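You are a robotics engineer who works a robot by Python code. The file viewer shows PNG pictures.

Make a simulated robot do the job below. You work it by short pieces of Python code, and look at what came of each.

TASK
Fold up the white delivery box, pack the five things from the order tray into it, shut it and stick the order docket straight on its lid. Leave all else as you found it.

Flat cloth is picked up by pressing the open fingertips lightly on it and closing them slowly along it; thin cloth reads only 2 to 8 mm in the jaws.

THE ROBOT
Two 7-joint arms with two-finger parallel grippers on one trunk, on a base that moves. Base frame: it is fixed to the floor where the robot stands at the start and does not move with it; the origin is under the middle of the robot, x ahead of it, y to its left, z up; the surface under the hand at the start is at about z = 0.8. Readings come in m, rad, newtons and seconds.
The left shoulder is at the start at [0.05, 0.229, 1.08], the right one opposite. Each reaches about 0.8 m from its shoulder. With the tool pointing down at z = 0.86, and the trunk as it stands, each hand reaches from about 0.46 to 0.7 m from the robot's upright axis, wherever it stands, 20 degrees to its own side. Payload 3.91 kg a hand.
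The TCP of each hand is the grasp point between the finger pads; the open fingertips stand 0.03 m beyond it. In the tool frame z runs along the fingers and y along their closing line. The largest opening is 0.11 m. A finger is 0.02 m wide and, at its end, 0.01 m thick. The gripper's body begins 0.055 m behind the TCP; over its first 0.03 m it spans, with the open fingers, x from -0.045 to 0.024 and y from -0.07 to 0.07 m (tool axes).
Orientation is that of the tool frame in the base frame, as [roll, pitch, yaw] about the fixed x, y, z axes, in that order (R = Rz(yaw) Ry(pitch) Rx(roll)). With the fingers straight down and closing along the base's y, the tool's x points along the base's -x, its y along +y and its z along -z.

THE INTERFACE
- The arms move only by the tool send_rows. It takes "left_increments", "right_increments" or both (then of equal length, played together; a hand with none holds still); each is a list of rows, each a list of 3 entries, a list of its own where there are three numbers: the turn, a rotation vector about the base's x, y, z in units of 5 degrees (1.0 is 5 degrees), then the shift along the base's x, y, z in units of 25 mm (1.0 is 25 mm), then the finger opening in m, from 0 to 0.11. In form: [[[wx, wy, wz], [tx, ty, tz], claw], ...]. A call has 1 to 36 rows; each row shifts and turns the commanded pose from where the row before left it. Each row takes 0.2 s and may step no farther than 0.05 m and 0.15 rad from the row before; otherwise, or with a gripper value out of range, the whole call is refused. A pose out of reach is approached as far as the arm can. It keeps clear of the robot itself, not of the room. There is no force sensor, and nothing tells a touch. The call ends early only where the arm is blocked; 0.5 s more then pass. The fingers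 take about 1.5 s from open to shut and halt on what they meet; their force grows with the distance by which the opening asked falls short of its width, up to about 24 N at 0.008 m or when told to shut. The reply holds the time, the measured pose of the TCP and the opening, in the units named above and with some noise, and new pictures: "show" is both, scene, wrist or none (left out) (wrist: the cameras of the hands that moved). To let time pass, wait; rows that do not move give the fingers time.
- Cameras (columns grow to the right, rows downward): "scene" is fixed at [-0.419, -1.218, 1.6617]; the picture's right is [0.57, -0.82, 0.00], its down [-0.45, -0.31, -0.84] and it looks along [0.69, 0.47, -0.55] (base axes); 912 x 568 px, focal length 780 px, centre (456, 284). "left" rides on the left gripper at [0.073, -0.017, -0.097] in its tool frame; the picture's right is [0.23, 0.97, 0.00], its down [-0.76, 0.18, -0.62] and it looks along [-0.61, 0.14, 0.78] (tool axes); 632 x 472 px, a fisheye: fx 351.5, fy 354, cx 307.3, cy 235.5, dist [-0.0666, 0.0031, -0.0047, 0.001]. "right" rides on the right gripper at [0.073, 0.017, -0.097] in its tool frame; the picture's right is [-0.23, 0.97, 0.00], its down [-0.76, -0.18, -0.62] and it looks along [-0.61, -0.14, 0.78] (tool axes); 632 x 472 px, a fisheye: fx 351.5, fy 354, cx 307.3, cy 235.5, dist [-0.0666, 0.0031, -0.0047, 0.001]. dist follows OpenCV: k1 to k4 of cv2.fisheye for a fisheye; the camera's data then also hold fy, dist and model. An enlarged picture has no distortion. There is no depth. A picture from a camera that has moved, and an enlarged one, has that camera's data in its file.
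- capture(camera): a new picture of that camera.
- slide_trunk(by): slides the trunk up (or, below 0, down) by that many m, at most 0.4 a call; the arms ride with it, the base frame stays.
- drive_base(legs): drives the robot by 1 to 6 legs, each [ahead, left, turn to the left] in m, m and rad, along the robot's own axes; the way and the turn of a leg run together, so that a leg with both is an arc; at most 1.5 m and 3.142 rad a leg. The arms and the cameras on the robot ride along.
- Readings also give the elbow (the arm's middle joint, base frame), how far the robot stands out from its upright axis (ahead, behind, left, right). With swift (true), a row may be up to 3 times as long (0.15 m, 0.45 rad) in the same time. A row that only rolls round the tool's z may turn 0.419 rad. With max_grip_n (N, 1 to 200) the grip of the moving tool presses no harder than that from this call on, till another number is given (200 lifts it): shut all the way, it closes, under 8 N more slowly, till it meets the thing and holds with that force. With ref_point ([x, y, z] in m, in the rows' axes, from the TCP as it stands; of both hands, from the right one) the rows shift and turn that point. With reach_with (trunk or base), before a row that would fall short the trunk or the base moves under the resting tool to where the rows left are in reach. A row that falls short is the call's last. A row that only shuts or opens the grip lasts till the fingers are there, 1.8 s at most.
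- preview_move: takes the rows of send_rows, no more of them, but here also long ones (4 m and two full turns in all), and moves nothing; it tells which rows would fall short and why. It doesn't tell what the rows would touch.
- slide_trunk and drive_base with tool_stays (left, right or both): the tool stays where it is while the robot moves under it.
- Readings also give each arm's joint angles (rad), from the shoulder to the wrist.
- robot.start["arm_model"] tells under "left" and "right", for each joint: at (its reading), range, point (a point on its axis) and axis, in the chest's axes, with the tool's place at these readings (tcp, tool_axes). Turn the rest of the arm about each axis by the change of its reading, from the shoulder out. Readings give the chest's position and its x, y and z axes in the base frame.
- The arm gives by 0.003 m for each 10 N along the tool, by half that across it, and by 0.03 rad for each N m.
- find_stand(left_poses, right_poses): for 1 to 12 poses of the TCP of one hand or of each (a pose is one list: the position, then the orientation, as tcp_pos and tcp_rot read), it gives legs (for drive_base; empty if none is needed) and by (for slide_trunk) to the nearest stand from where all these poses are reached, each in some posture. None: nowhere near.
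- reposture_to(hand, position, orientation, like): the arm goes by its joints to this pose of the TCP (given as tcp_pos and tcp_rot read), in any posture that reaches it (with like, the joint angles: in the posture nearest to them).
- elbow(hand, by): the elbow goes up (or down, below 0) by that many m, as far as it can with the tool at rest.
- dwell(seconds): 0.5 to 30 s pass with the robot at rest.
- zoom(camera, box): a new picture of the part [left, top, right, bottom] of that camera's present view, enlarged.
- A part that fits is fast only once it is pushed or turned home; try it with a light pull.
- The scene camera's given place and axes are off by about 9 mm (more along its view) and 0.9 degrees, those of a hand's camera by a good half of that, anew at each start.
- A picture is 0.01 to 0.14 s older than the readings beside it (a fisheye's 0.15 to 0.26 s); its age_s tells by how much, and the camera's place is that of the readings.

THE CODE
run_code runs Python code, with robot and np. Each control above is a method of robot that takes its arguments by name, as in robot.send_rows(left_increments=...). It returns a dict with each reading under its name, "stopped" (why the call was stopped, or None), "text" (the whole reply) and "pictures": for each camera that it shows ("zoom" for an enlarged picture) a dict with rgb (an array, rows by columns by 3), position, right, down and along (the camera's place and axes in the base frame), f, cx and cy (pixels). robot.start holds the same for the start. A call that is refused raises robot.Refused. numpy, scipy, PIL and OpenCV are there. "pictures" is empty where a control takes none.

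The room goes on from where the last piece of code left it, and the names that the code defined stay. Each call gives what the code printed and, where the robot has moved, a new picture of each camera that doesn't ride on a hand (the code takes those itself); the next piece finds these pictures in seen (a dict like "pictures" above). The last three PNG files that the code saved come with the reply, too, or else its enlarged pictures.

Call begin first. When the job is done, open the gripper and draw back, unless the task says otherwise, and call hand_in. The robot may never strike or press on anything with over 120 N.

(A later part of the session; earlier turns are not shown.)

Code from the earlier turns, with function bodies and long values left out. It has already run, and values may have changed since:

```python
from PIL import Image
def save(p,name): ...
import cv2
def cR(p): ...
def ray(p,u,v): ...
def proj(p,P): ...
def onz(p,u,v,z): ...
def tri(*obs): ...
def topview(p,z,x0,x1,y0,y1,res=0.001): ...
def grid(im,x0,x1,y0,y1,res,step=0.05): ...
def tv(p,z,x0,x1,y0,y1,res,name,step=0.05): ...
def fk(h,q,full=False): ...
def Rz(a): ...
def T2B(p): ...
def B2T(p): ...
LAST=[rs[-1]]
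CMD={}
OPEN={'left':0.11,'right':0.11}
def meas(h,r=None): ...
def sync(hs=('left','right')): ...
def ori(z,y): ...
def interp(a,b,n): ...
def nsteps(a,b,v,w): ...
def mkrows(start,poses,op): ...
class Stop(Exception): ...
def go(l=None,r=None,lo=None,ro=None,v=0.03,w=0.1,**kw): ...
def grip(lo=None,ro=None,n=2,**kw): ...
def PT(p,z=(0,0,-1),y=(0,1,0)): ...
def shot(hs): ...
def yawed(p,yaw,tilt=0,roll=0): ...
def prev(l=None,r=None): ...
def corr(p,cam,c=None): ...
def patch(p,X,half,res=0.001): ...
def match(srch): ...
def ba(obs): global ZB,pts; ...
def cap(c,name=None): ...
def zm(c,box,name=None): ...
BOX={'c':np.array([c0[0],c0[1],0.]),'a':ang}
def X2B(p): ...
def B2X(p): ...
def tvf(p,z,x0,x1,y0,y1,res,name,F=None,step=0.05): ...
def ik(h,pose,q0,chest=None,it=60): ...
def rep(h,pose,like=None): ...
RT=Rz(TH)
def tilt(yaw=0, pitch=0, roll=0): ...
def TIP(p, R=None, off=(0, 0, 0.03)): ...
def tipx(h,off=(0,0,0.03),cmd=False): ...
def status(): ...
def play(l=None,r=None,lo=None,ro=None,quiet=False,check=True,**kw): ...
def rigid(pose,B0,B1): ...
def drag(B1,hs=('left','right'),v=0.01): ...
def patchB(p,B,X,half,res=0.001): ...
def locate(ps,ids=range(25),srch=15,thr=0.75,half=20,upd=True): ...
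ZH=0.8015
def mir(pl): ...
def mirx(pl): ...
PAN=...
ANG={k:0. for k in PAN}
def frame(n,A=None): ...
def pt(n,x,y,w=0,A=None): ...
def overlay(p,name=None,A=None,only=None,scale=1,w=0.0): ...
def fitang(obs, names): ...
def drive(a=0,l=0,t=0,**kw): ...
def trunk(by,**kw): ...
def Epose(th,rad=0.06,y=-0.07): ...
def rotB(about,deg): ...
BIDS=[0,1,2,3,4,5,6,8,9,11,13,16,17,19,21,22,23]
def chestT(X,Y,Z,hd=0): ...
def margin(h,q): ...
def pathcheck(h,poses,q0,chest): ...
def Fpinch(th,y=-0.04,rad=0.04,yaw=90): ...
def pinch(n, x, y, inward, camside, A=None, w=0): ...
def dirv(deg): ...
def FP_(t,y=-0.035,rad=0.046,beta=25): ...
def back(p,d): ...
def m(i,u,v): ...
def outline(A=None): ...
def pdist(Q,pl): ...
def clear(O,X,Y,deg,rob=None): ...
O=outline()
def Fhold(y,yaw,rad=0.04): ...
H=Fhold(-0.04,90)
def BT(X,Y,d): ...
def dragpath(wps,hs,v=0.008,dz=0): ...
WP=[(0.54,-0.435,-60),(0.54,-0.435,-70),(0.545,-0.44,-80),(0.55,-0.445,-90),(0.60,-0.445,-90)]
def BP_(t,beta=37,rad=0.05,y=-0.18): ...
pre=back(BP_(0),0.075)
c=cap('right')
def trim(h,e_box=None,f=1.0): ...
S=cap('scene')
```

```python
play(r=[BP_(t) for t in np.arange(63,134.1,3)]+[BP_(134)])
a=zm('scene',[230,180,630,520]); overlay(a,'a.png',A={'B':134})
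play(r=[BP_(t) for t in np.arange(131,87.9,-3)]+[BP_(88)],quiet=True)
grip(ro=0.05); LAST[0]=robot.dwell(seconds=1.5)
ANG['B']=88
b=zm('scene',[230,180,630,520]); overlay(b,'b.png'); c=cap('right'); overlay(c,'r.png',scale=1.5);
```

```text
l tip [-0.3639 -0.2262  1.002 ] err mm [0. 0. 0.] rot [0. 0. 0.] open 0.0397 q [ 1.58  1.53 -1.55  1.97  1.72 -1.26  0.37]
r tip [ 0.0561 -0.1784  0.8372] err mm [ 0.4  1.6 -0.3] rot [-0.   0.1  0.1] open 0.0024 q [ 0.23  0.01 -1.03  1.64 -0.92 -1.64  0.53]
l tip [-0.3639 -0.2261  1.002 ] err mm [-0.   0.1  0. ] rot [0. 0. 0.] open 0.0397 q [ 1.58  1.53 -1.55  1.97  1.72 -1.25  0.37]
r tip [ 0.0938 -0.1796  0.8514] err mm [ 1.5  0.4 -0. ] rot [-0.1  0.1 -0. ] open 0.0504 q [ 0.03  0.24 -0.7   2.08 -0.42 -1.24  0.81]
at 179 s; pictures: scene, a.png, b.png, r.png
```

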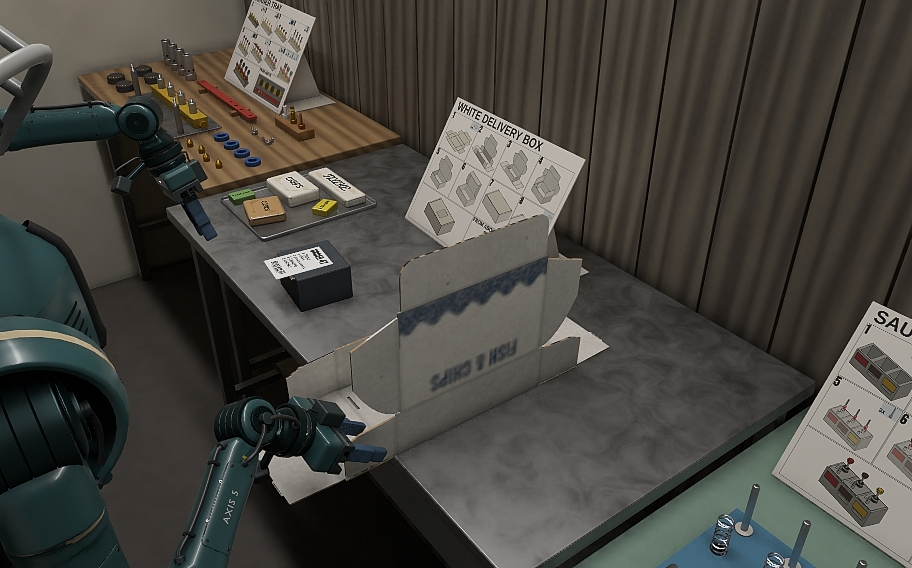

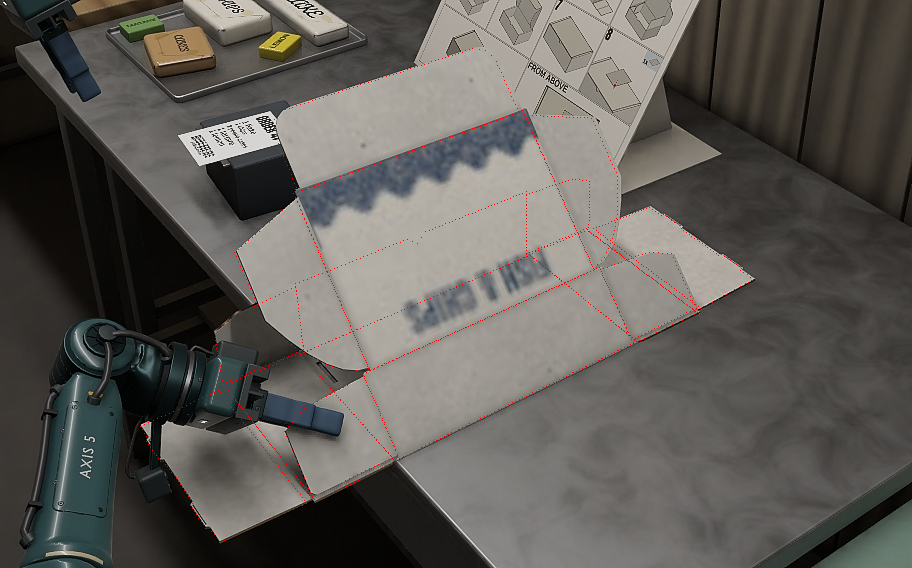

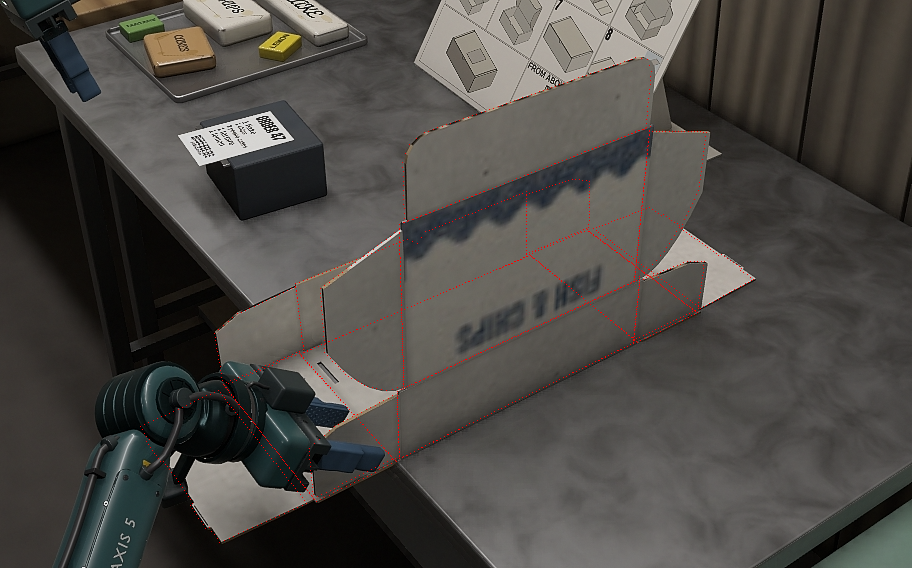

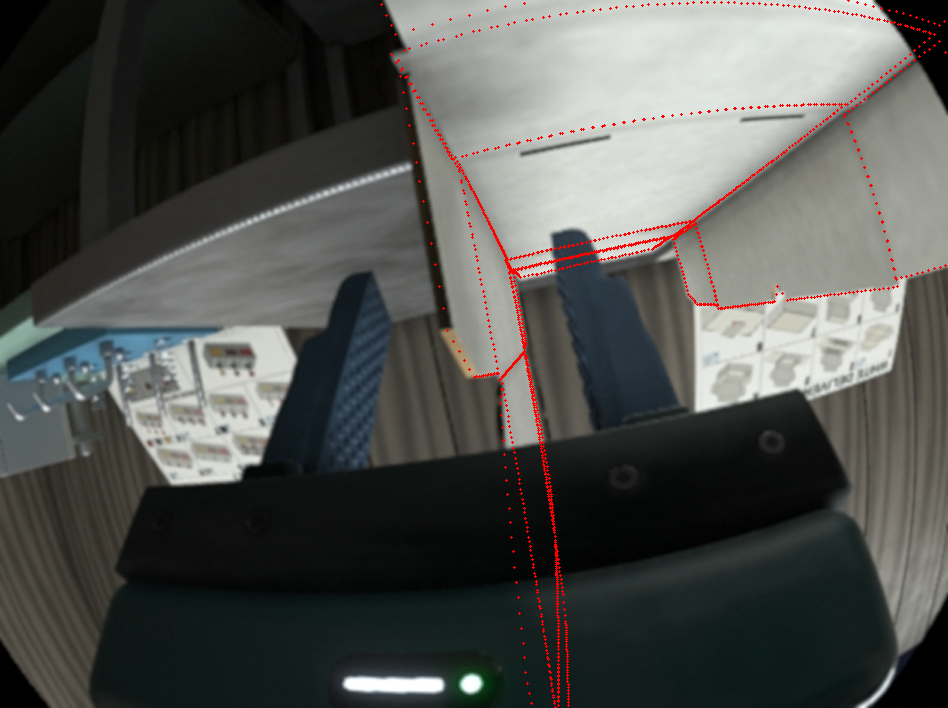

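```python
def handboxes(h,op):
    s=-1 if h=='left' else 1; o=op/2
    B={'f1':((-0.01,o,0.005),(0.01,o+0.010,0.03)),'f2':((-0.01,-o-0.010,0.005),(0.01,-o,0.03)),
       'g1':((-0.011,o,-0.055),(0.011,o+0.015,0.005)),'g2':((-0.011,-o-0.015,-0.055),(0.011,-o,0.005)),
       'rail':((-0.024,-0.066,-0.11),(0.024,0.066,-0.055)),'bump':((-0.046,-0.035,-0.115),(-0.02,0.035,-0.072)),
       'cam':((0.055,s*0.017-0.02,-0.128),(0.10,s*0.017+0.02,-0.085)),'camarm':((0.02,-0.015,-0.13),(0.07,0.025,-0.105)),
       'wrist':((-0.04,-0.04,-0.235),(0.04,0.04,-0.11))}
    return {k:(np.array(a),np.array(b)) for k,(a,b) in B.items()}
def drawhand(im,p,h,pose=None,op=None):
    P,R=pose or meas(h); op=LAST[0][h+'_opening'] if op is None else op
    for k,(a,b) in handboxes(h,op).items():
        C=np.array([[(a,b)[i][0],(a,b)[j][1],(a,b)[l][2]] for i in (0,1) for j in (0,1) for l in (0,1)]); uv=proj(p,P+C@R.T)
        for i in range(8):
            for j in (1,2,4):
                if i&j==0: cv2.line(im,tuple(int(round(x)) for x in uv[i]),tuple(int(round(x)) for x in uv[i|j]),(0,255,0),1)
    return im
a=zm('scene',[200,360,400,500]); Image.fromarray(drawhand(a['rgb'].copy(),a,'right')).save('a.png')
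a=zm('scene',[80,95,260,250]); Image.fromarray(drawhand(a['rgb'].copy(),a,'left')).save('b.png')
```

```text
at 179 s; pictures: a.png, b.png
```

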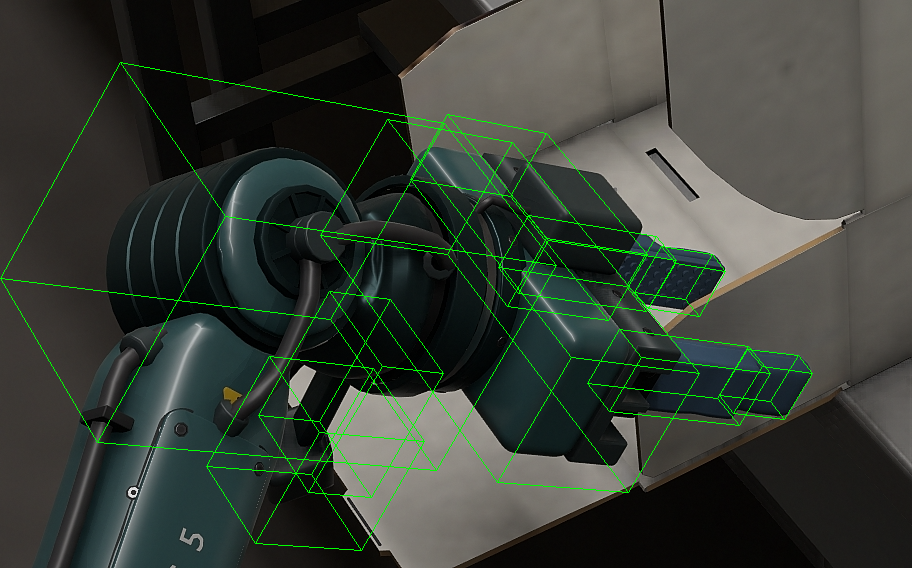

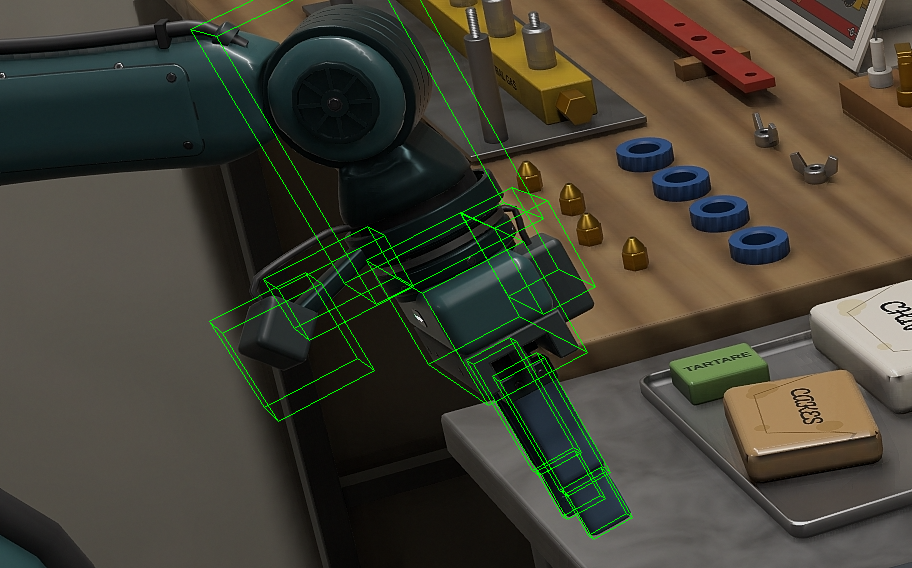

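```python
def handboxes(h,op):
    s=-1 if h=='left' else 1; o=op/2
    B={'f1':((-0.01,o,0.005),(0.01,o+0.010,0.03)),'f2':((-0.01,-o-0.010,0.005),(0.01,-o,0.03)),
       'g1':((-0.011,o,-0.055),(0.011,o+0.015,0.005)),'g2':((-0.011,-o-0.015,-0.055),(0.011,-o,0.005)),
       'rail':((-0.024,-0.066,-0.108),(0.024,0.066,-0.055)),'bump':((-0.046,-0.035,-0.108),(-0.02,0.035,-0.062)),
       'cam':((0.06,s*0.017-0.018,-0.128),(0.098,s*0.017+0.018,-0.09)),'camarm':((0.02,-0.02,-0.128),(0.07,0.02,-0.108)),
       'wrist':((-0.038,-0.038,-0.225),(0.038,0.038,-0.108))}
    return {k:(np.array(a),np.array(b)) for k,(a,b) in B.items()}
from matplotlib.path import Path as _P
```

```text
Traceback (most recent call last):
  File "code44", line 10, in <module>
    from matplotlib.path import Path as _P
ModuleNotFoundError: No module named 'matplotlib'
at 179 s; pictures: none, as the robot has not moved
```

```python
SAMP={}
for n in PAN:
    pl=np.array(PAN[n][3]); lo_,hi_=pl.min(0),pl.max(0)
    G=[(x,y) for x in np.arange(lo_[0],hi_[0],0.006) for y in np.arange(lo_[1],hi_[1],0.006) if cv2.pointPolygonTest((pl*1000).astype(np.float32),(x*1000,y*1000),False)>0]
    for a_,b_ in zip(pl,np.roll(pl,-1,0)): G+=list(np.linspace(a_,b_,max(2,int(np.linalg.norm(b_-a_)/0.004))))
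    G=np.array(G); SAMP[n]=np.c_[G,np.full(len(G),ZH)]
def boxdist(Q,a,b):
    d=np.maximum(a-Q,Q-b); return np.linalg.norm(np.maximum(d,0),axis=1)+np.minimum(d.max(1),0)
def corners(a,b): return np.array([[(a,b)[i][0],(a,b)[j][1],(a,b)[l][2]] for i in (0,1) for j in (0,1) for l in (0,1)])
def handpts(h,pose,op):
    o=[]
    for k,(a,b) in handboxes(h,op).items():
        g=np.stack(np.meshgrid(*[np.linspace(a[i],b[i],max(2,int((b[i]-a[i])/0.012)+1)) for i in range(3)]),-1).reshape(-1,3); o.append(g)
    return pose[0]+np.vstack(o)@pose[1].T
def clr(h,pose,op,A=None,other=None):
    out={}; HB=handboxes(h,op); Rb=Rz(BOX['a'])
    for n in PAN:
        R,t=frame(n,A); Q=(BOX['c']+(SAMP[n]@R.T+t)@Rb.T-pose[0])@pose[1]
        for k,(a,b) in HB.items(): out[(k.rstrip('12'),n)]=min(out.get((k.rstrip('12'),n),9),boxdist(Q,a,b).min()-0.0015)
    W=handpts(h,pose,op)@RT
    out[('hand','table')]=boxdist(W,np.array([0.454,-0.812,0.76]),np.array([1.12,0.48,0.8])).min()
    out[('hand','printer')]=boxdist(W,np.array([0.46,-0.118,0.8]),np.array([0.64,0.02,0.88])).min()
    out[('hand','pins')]=boxdist(W,np.array([0.56,-1.1,0.7]),np.array([0.8,-0.912,0.875])).min()
    if other is not None:
        Q=(handpts(*other)-pose[0])@pose[1]; out[('hand','other')]=min(boxdist(Q,a,b).min() for a,b in HB.values())
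    return out
def clrpath(h,poses,op,As=None,other=None,thr=0.012):
    w={}
    for i,p in enumerate(poses):
        for k,v in clr(h,p,op[i] if hasattr(op,'__len__') else op,As[i] if As else None,other).items():
            if v<w.get(k,(9,))[0]: w[k]=(v,i)
    print(h,'clear:',', '.join('%s-%s %.0f@%d'%(k[0],k[1],v[0]*1000,v[1]) for k,v in sorted(w.items(),key=lambda kv:kv[1][0]) if v[0]<thr))
go(r=back(CMD['right'],0.07),v=0.02,quiet=True)
go(r=(T2B((0.30,-0.88,1.0)),RT@tilt(0,20)),quiet=True)
drive(0.035,-0.045)
H=Fhold(-0.04,0); clrpath('left',interp(CMD['left'],back(H,0.08),8)+[H],0.04)
go(l=back(H,0.08),lo=0.04,quiet=True); go(l=H,v=0.015,quiet=True); grip(lo=0)
O=outline()
WP=[(0.55,-0.46,-85),(0.545,-0.49,-65),(0.54,-0.52,-45),(0.53,-0.53,-20),(0.507,-0.53,0)]
for w in WP: print(w,min(clear(O,*w,np.array([-0.006,-0.5])).values()))
```

```text
PREVIEW (chunk 0): right hand would fall short: row 4, 5, 6, 7, 8, 9 (row 4: joint 4 at its end (1 is at the shoulder); short by 0.02 m and 0.035 rad; another posture of the arm reaches the last pose; with reach_with the robot looks for a place from which the rows are in reach)
Traceback (most recent call last):
  File "code45", line 35, in <module>
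    go(r=(T2B((0.30,-0.88,1.0)),RT@tilt(0,20)),quiet=True)
    ~~^^^^^^^^^^^^^^^^^^^^^^^^^^^^^^^^^^^^^^^^^^^^^^^^^^^^
  File "code7", line 58, in go
    return play(interp(CMD['left'],l,n) if l is not None else None,interp(CMD['right'],r,n) if r is not None else None,lo,ro,**kw)
  File "code16", line 18, in play
    print('PREVIEW (chunk %d):'%s,pv['text']); raise Stop()
                                               ^^^^^^^^^^^^
Stop
at 180 s; pictures: scene
```

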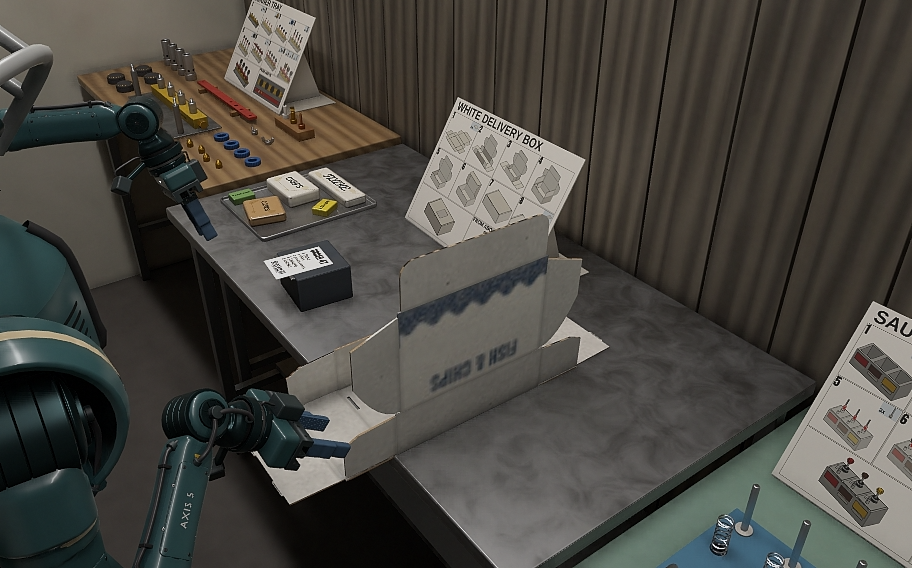

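```python
go(r=(T2B((0.345,-0.72,0.88)),RT@tilt(0,35)),quiet=True)
go(r=(T2B((0.36,-0.90,0.97)),RT@tilt(0,15)),quiet=True)
drive(0.035,-0.045)
H=Fhold(-0.04,0); clrpath('left',interp(CMD['left'],back(H,0.08),8)+[H],0.04)
go(l=back(H,0.08),lo=0.04,quiet=True); go(l=H,v=0.015,quiet=True); grip(lo=0)
O=outline()
WP=[(0.55,-0.46,-85),(0.545,-0.49,-65),(0.54,-0.52,-45),(0.53,-0.53,-20),(0.507,-0.53,0)]
for w in WP: print(w,min(clear(O,*w,np.array([-0.006,-0.5])).values()))
```

```text
robot T [-0.0043 -0.4911  0.    ] 0.5
left clear: g-F -9@8, f-F -5@8
REPLY: ['stopped in row 6 (left hand): the arm was blocked; the commanded pose is now the measured one']
STOPPED stopped in row 6 (left hand): the arm was blocked; the commanded pose is now the measured one
l tip [-0.0848 -0.0374  0.8838] err mm [ 6.5  2.5 42.3] rot [ 0.1 -1.2  0. ] open 0.0388 q [ 1.43  0.41 -1.65  1.17  1.54 -1.36 -0.83]
r tip [ 0.5056 -0.189   0.9421] err mm [ 0.2 -0.2  0.5] rot [ 0.  -0.1 -0. ] open 0.0504 q [-0.03  1.11  0.22  1.95  1.13 -1.65  0.24]
Traceback (most recent call last):
  File "code46", line 6, in <module>
    go(l=back(H,0.08),lo=0.04,quiet=True); go(l=H,v=0.015,quiet=True); grip(lo=0)
                                           ~~^^^^^^^^^^^^^^^^^^^^^^^^
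  File "code7", line 58, in go
    return play(interp(CMD['left'],l,n) if l is not None else None,interp(CMD['right'],r,n) if r is not None else None,lo,ro,**kw)
  File "code16", line 25, in play
    print('STOPPED',res['stopped']); status(); sync([h for h in P if P[h] is not None]); raise Stop()
                                                                                         ^^^^^^^^^^^^
Stop
at 192 s; pictures: scene
```

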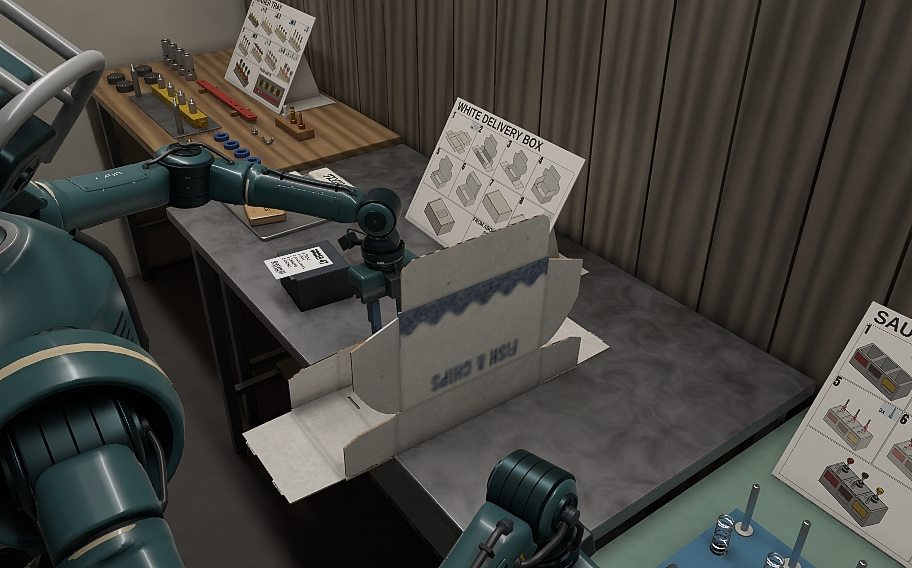

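```python
def clrpath(h,poses,op,As=None,other=None,thr=0.012,ok=(),gate=0.001):
    w={}
    for i,p in enumerate(poses):
        for k,v in clr(h,p,op[i] if hasattr(op,'__len__') else op,As[i] if As else None,other).items():
            if v<w.get(k,(9,))[0]: w[k]=(v,i)
    s=', '.join('%s-%s %.0f@%d'%(k[0],k[1],v[0]*1000,v[1]) for k,v in sorted(w.items(),key=lambda kv:kv[1][0]) if v[0]<thr)
    if s: print(h,'clear:',s)
    bad=[k for k,v in w.items() if gate is not None and v[0]<gate and k[0]+'-'+k[1] not in ok]
    if bad: print('GATED',bad); raise Stop()
OTHER={'left':'right','right':'left'}
def sgo(h,pose,op=None,ok=(),v=0.03,quiet=True,gate=0.001,**kw):
    op=OPEN[h] if op is None else op; o=OTHER[h]
    n=nsteps(CMD[h],pose,0.012,0.08)
    clrpath(h,interp(CMD[h],pose,n),op,other=(o,CMD[o],OPEN[o]),ok=ok,gate=gate,thr=0.006)
    return go(**{h[0]:pose,h[0]+'o':op},v=v,quiet=quiet,**kw)
go(l=(CMD['left'][0]+[0,0,0.04],CMD['left'][1]),v=0.015,quiet=True)
H=Fhold(-0.04,90)
sgo('left',back(H,0.08),0.04,quiet=False)
LAST[0]=robot.dwell(seconds=0.5)
c=cap('left'); overlay(c,'l.png',scale=1.5); b=zm('scene',[230,180,630,520]); overlay(b,'b.png');
```

```text
l tip [-0.0948 -0.0401  0.9219] err mm [-0.1 -0.2  0.5] rot [0.1 0.  0.2] open 0.0398 q [ 1.5   0.45 -1.64  1.23  1.57 -1.43  0.76]
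r tip [ 0.5055 -0.189   0.9413] err mm [ 0.2 -0.2 -0.3] rot [-0.   0.1  0. ] open 0.0504 q [-0.03  1.11  0.23  1.95  1.13 -1.65  0.24]
at 197 s; pictures: scene, l.png, b.png
```

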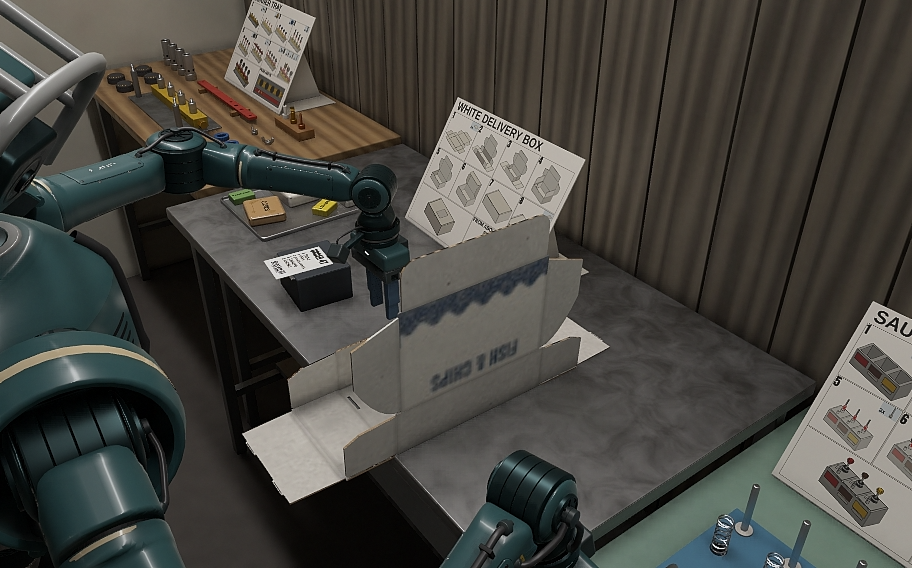

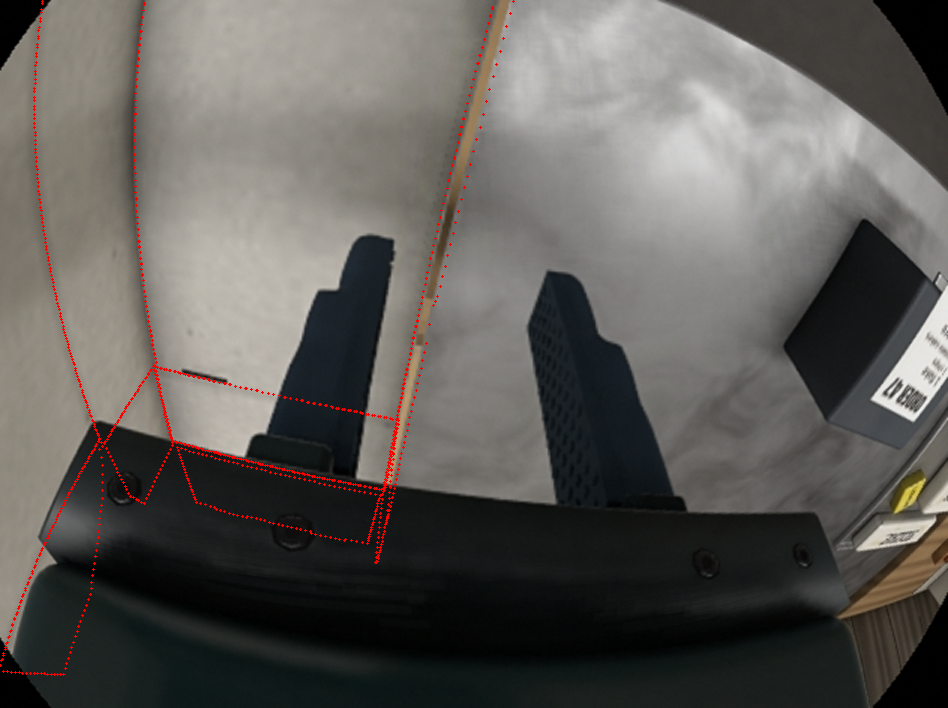

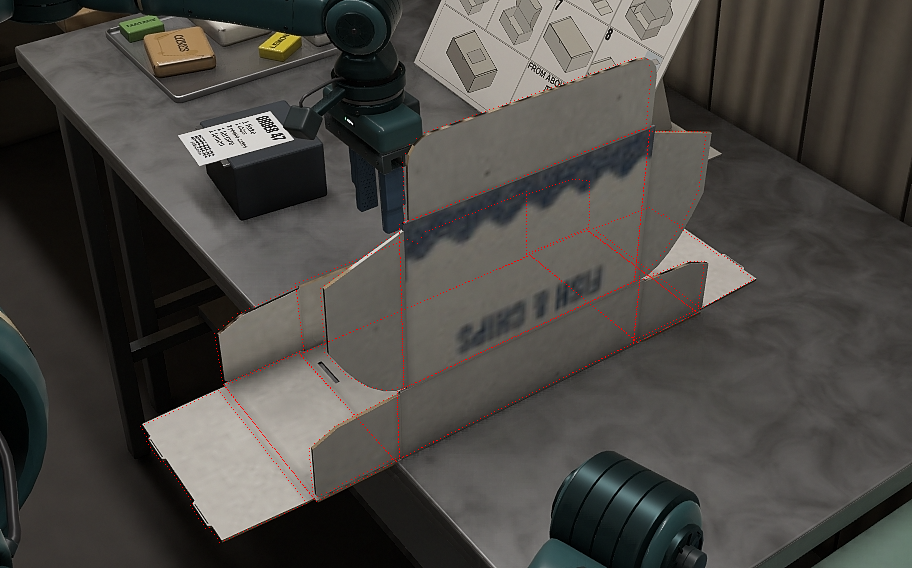

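```python
ANG['F']=89; H=Fhold(-0.04,90)
sgo('left',H,v=0.015); grip(lo=0)
O=outline()
WP=[(0.55,-0.46,-85),(0.545,-0.49,-65),(0.54,-0.52,-45),(0.53,-0.53,-20),(0.507,-0.53,0)]
cl=[min(clear(O,*w,np.array([-0.006,-0.5])).values()) for w in WP]; print(cl); assert min(cl)>0.025
dragpath(WP,('left',))
LAST[0]=robot.dwell(seconds=0.5)
BIDS=[0,1,2,3,4,5,6,7]
S=cap('scene'); locate([S,cap('left'),cap('right')],ids=BIDS,srch=12,half=17); overlay(S,'s.png');
```

```text
l tip [-0.0926 -0.0399  0.8419] err mm [-1.4  0.1  0.4] rot [-0.   0.   0.1] open 0.0029 q [ 1.39  0.39 -1.71  1.12  1.52 -1.3   0.73]
r tip [ 0.5055 -0.189   0.9413] err mm [ 0.2 -0.2 -0.3] rot [-0.   0.1  0. ] open 0.0504 q [-0.02  1.12  0.23  1.95  1.14 -1.66  0.25]
[np.float64(0.037), np.float64(0.059), np.float64(0.068), np.float64(0.078), np.float64(0.065)]
l tip [-0.0908 -0.0374  0.8422] err mm [0.3 2.6 0.7] rot [-0.  -0.1 -0.3] open 0.0029 q [ 1.28  0.01 -1.66  1.38  1.29 -1.42  2.97]
r tip [-0.1047 -0.4172  0.9415] err mm [-0.4 -0.1 -0.1] rot [-0.1 -0.  -0. ] open 0.0504 q [-0.03  1.11  0.22  1.95  1.13 -1.65  0.24]
shift mm [-1.2 -0.9] deg 0.31 n [4, 4, 3, 6] res 0.5
shift mm [0.1 0. ] deg -0.02 n [4, 4, 3, 6] res 0.1
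box T [ 0.5059 -0.5308  0.    ] 0.28546050080376406
at 211 s; pictures: scene, s.png
```

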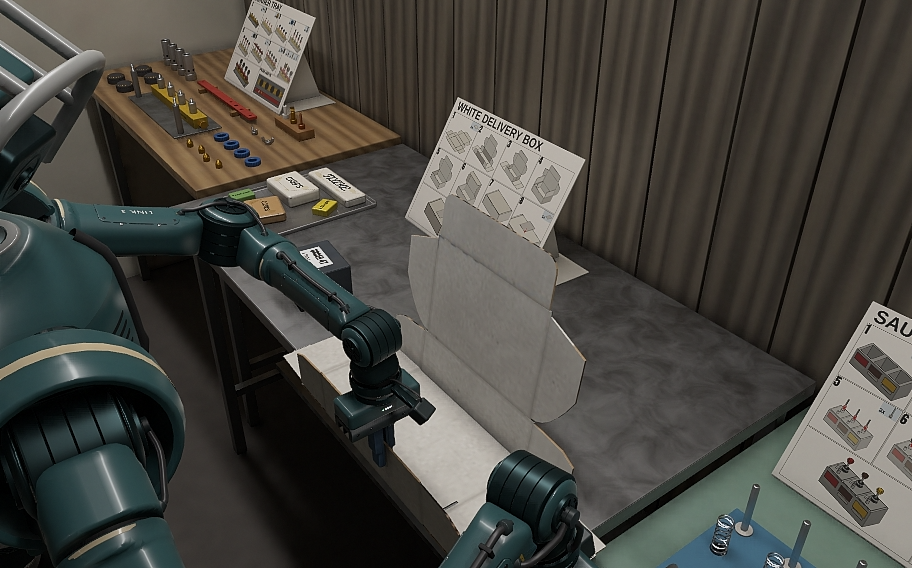

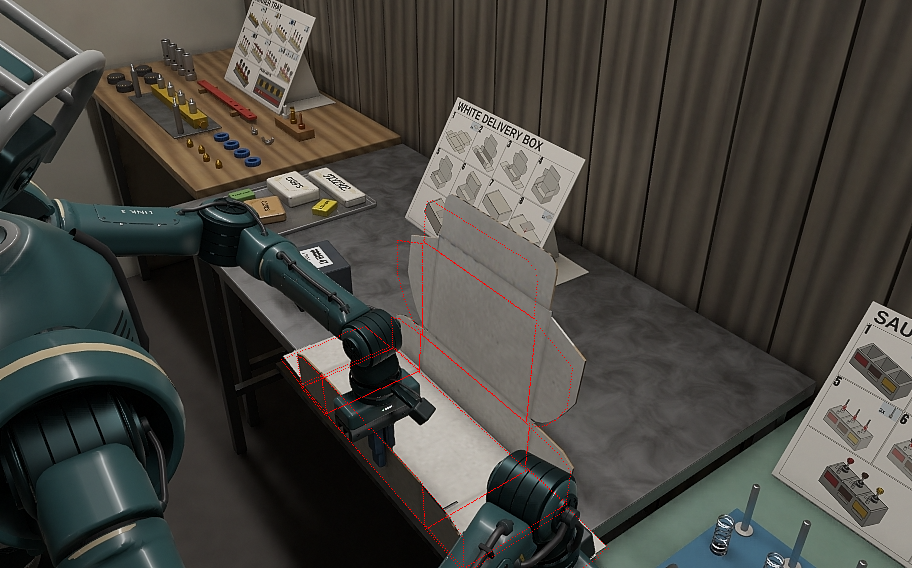

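```python
grip(lo=0.04,quiet=True); go(l=back(CMD['left'],0.08),v=0.02,quiet=True)
sgo('left',TIP((-0.10,0.17,0.97),tilt(0,5)))
sgo('right',TIP((-0.10,-0.36,0.99),tilt(0,5)))
LAST[0]=robot.dwell(seconds=0.5)
b=zm('scene',[270,185,690,568]); cl_=cap('left'); cr_=cap('right')
locate([b,cl_,cr_],ids=BIDS,srch=8,half=15)
overlay(b,'b.png'); overlay(cl_,'l.png',scale=1.5); overlay(cr_,'r.png',scale=1.5);
```

```text
shift mm [1.8 4.4] deg -0.85 n [1, 4, 5, 6, 3, 4, 2, 3] res 0.7
shift mm [ 0.1 -0.3] deg 0.04 n [1, 4, 5, 6, 3, 4, 2, 3] res 0.5
box T [ 0.5078 -0.5267  0.    ] -0.5281028966581817
at 219 s; pictures: scene, b.png, l.png, r.png
```

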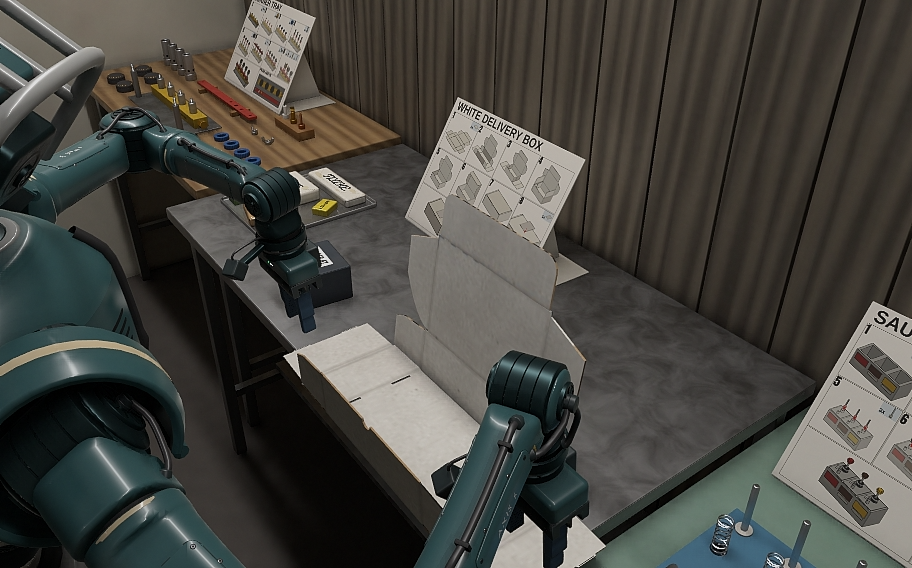

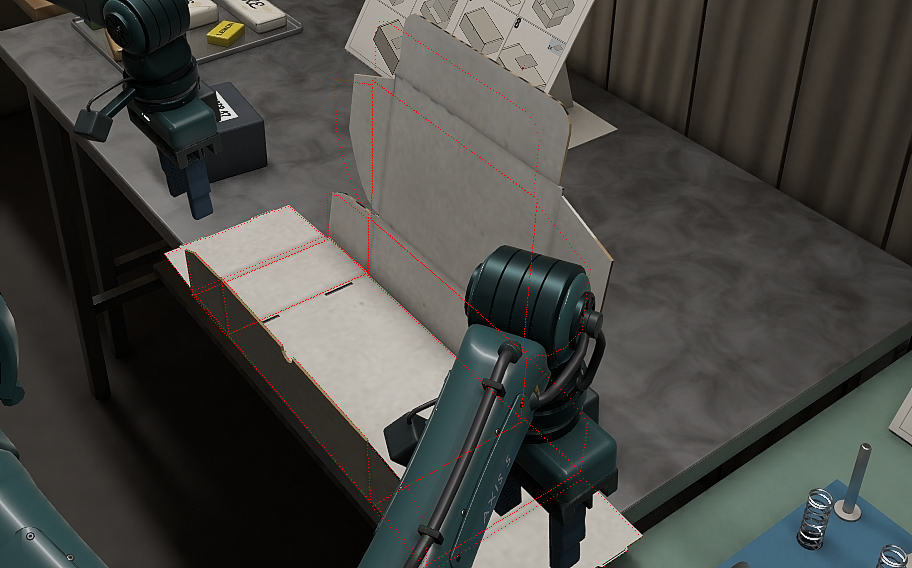

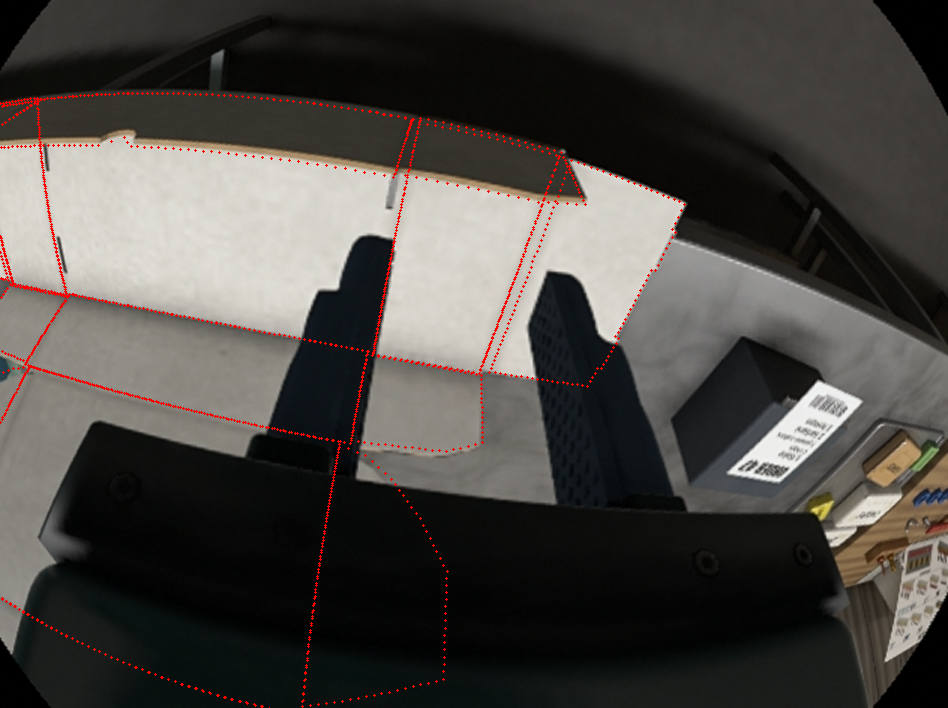

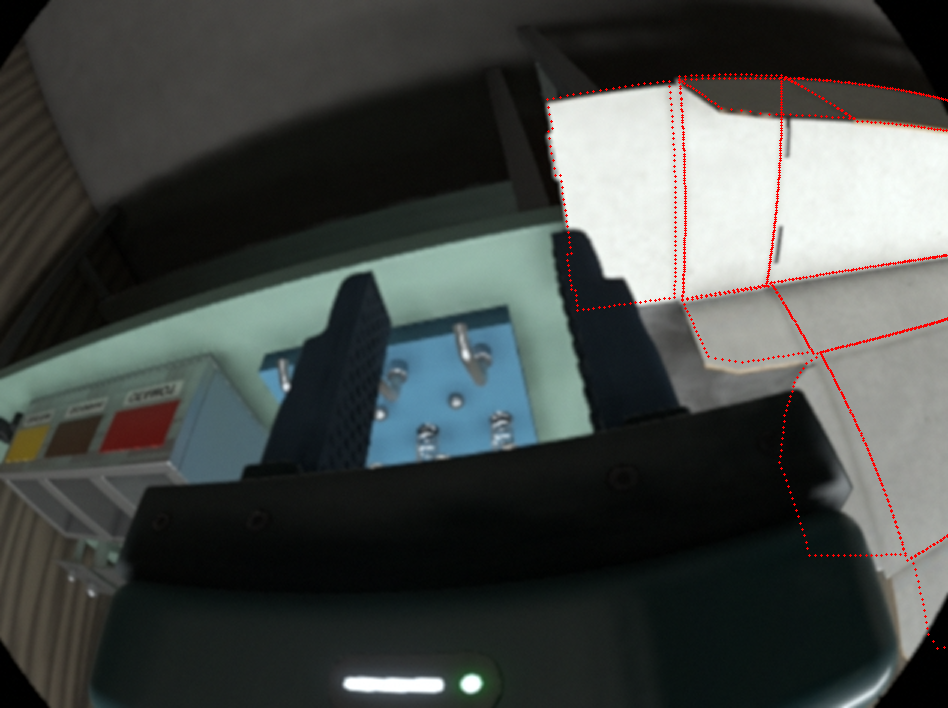

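```python
fitang([(b,354,74,'WL',0.32,0.2055),(b,612,261,'WR',0.32,-0.2055),(b,333,193,'BL',0.156,0.227),(b,188,251,'FL',-0.156,0.227),(b,562,187,'lid',0.352,-0.132),(cl_,482/1.5,441/1.5,'BL',0.156,0.227),(cl_,585/1.5,200/1.5,'FL',-0.156,0.227),(cr_,706/1.5,366/1.5,'BR',0.156,-0.227),(cr_,720/1.5,111/1.5,'FR',-0.156,-0.227)],['F','B','lid','BR'])
LAST[0]=robot.dwell(seconds=10)
b2=zm('scene',[270,185,690,568]); overlay(b2,'b.png');
```

```text
{'F': np.float64(89.0), 'B': np.float64(83.9), 'lid': np.float64(-3.8), 'BR': np.float64(-4.3)} [ 1.   0.4 -0.5 -0.2 -2.6 -0.6 -2.2 -2.   0.4  2.9 -1.5  3.2 -0.4  2.8 -0.3 -0.   0.8 -2.1]
at 229 s; pictures: scene, b.png
```

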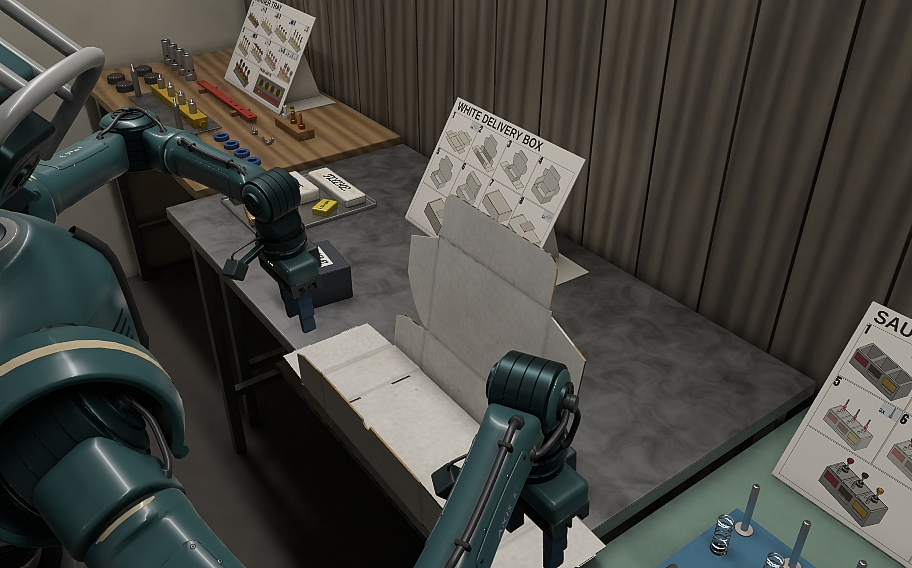

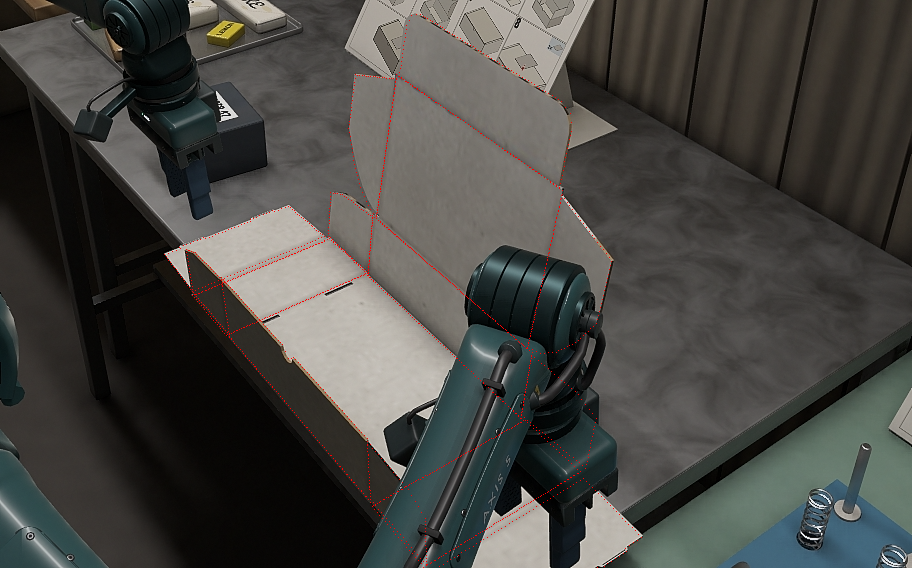

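```python
def touch(h,n,x,y,R,A,op=0.0,side=-1,parts=('f1','f2','g1','g2'),off=(0,0,0.03)):
    # tool point 'off' on the normal through flat point (x,y) of panel n, moved along that normal till the fingers just touch (side -1: from outside)
    Rn,t=frame(n,A); nn=Rn[:,2]*side; c=pt(n,x,y,0,A); HB=handboxes(h,op); Q0=BOX['c']+(SAMP[n]@Rn.T+t)@Rz(BOX['a']).T
    s=0.06
    for _ in range(40):
        P=TIP(c+nn*s,R,off); Q=(Q0-P[0])@P[1]
        d=min(boxdist(Q,*HB[k]).min() for k in parts)-0.0015
        if d<0.0002: break
        s-=max(d*0.9,0.0002)
    return P
def earpath(h,n,phis,R,rad=0.068,hgt=0.04):
    sx=-1 if n[0]=='F' else 1; sy=1 if n[1]=='L' else -1
    out=[]
    for f in phis:
        A={n:f}; Rn,t=frame(n,A); nn=-Rn[:,2]; Rr=R
        C=np.vstack([corners(*handboxes(h,0)[k]) for k in ('f1','f2')])-[0,0,0.03]
        s=0.0015-(C@Rr.T@nn).min()
        out.append(TIP(pt(n,sx*(0.0905+hgt),sy*(0.139+rad),0,A)+nn*s,R))
    return out
sgo('right',TIP((-0.06,-0.2,0.99),tilt(0,0)))
drive(0.045,-0.035)
HR=TIP((0.0,-0.066,0.796)); RL=tilt(0,0,-45)
phis=list(np.arange(-12,141.1,4.5))
for n in ('BL','FL'):
    P=earpath('left',n,phis,RL); print(n,B2X(P[0][0]+P[0][1][:,2]*0.03),B2X(P[-1][0]+P[-1][1][:,2]*0.03))
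    clrpath('left',P,0,[{n:max(f,0),**({'BL':93} if n=='FL' else {})} for f in phis],other=('right',HR,0.11),gate=None,thr=0.02)
clrpath('right',[HR],0.11,gate=None)
```

```text
robot T [ 0.0391 -0.5262  0.    ] 0.3
BL [0.1258 0.2019 0.8379] [0.0421 0.0944 0.8469]
left clear: g-BL -2@3, f-BL 0@8, bump-WL 13@34, rail-WL 16@0, bump-lid 19@34
FL [-0.1215  0.2021  0.841 ] [-0.0378  0.0947  0.8424]
left clear: g-FL -1@3, f-FL 0@3, f-BL 17@26
right clear: f-base -6@0, hand-table -4@0, f-SR 11@0
at 232 s; pictures: scene
```

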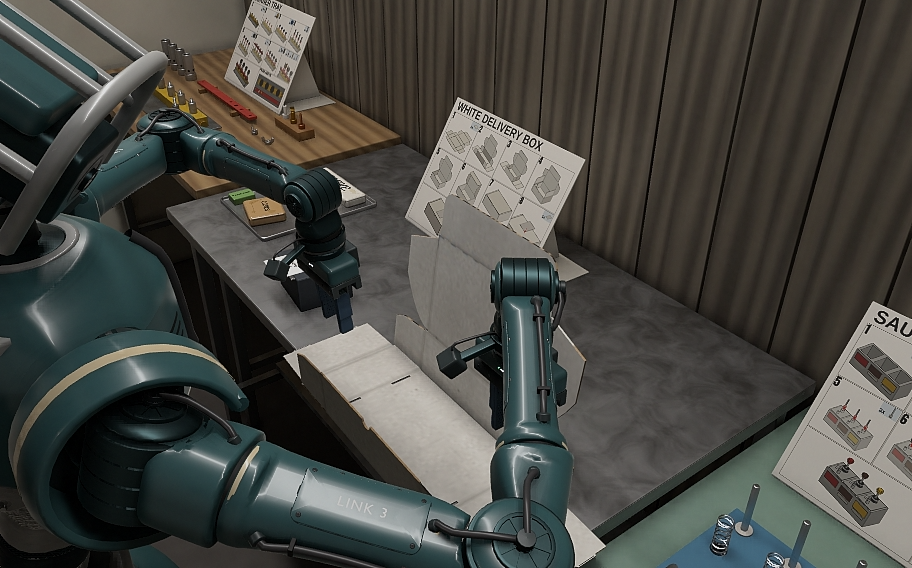

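```python
sgo('right',TIP((0.0,-0.066,0.93)),0.11); sgo('right',TIP((0.0,-0.066,0.815)),v=0.02); go(r=HR,v=0.006)
P=earpath('left','BL',phis,RL)
sgo('left',TIP((-0.02,0.26,0.92),RL),0.0); sgo('left',TIP((0.126,0.255,0.86),RL)); sgo('left',P[0],v=0.02)
play(l=P+[P[-1]])
a=zm('scene',[270,260,560,500]); overlay(a,'a.png',A={'BL':141})
play(l=P[::-1][2:16:2]); LAST[0]=robot.dwell(seconds=0.5)
ANG['BL']=92
c=cap('left'); overlay(c,'l.png',scale=1.5); c2=cap('right'); overlay(c2,'r.png',scale=1.5);
```

```text
l tip [-0.059   0.1331  0.9691] err mm [0.1 0.9 0.4] rot [ 0.  -0.1  0. ] open 0.0395 q [ 1.55  0.72 -1.59  2.03  1.46 -1.53  1.32]
r tip [ 0.     -0.0666  0.8021] err mm [ 0.  -0.6  6.1] rot [0. 0. 0.] open 0.1094 q [ 1.04  0.36 -1.39  1.45  1.09 -1.5   1.08]
l tip [0.0402 0.096  0.8477] err mm [-1.9  1.6  0.9] rot [ 0.2 -0.1 -0. ] open 0.0002 q [ 1.12  0.7  -1.49  1.34  2.07 -0.92  0.28]
r tip [ 0.0002 -0.0665  0.8021] err mm [ 0.2 -0.5  6.1] rot [0. 0. 0.] open 0.1094 q [ 1.06  0.36 -1.41  1.45  1.1  -1.48  1.08]
l tip [0.0314 0.163  0.8476] err mm [ 0.4 -0.6 -0.6] rot [ 0.  -0.2  0.1] open 0.0002 q [ 1.08  0.83 -1.43  1.34  2.11 -1.    0.15]
r tip [ 0.0002 -0.0665  0.8021] err mm [ 0.2 -0.5  6.1] rot [0. 0. 0.] open 0.1094 q [ 1.06  0.36 -1.41  1.45  1.1  -1.49  1.08]
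at 251 s; pictures: scene, a.png, l.png, r.png
```

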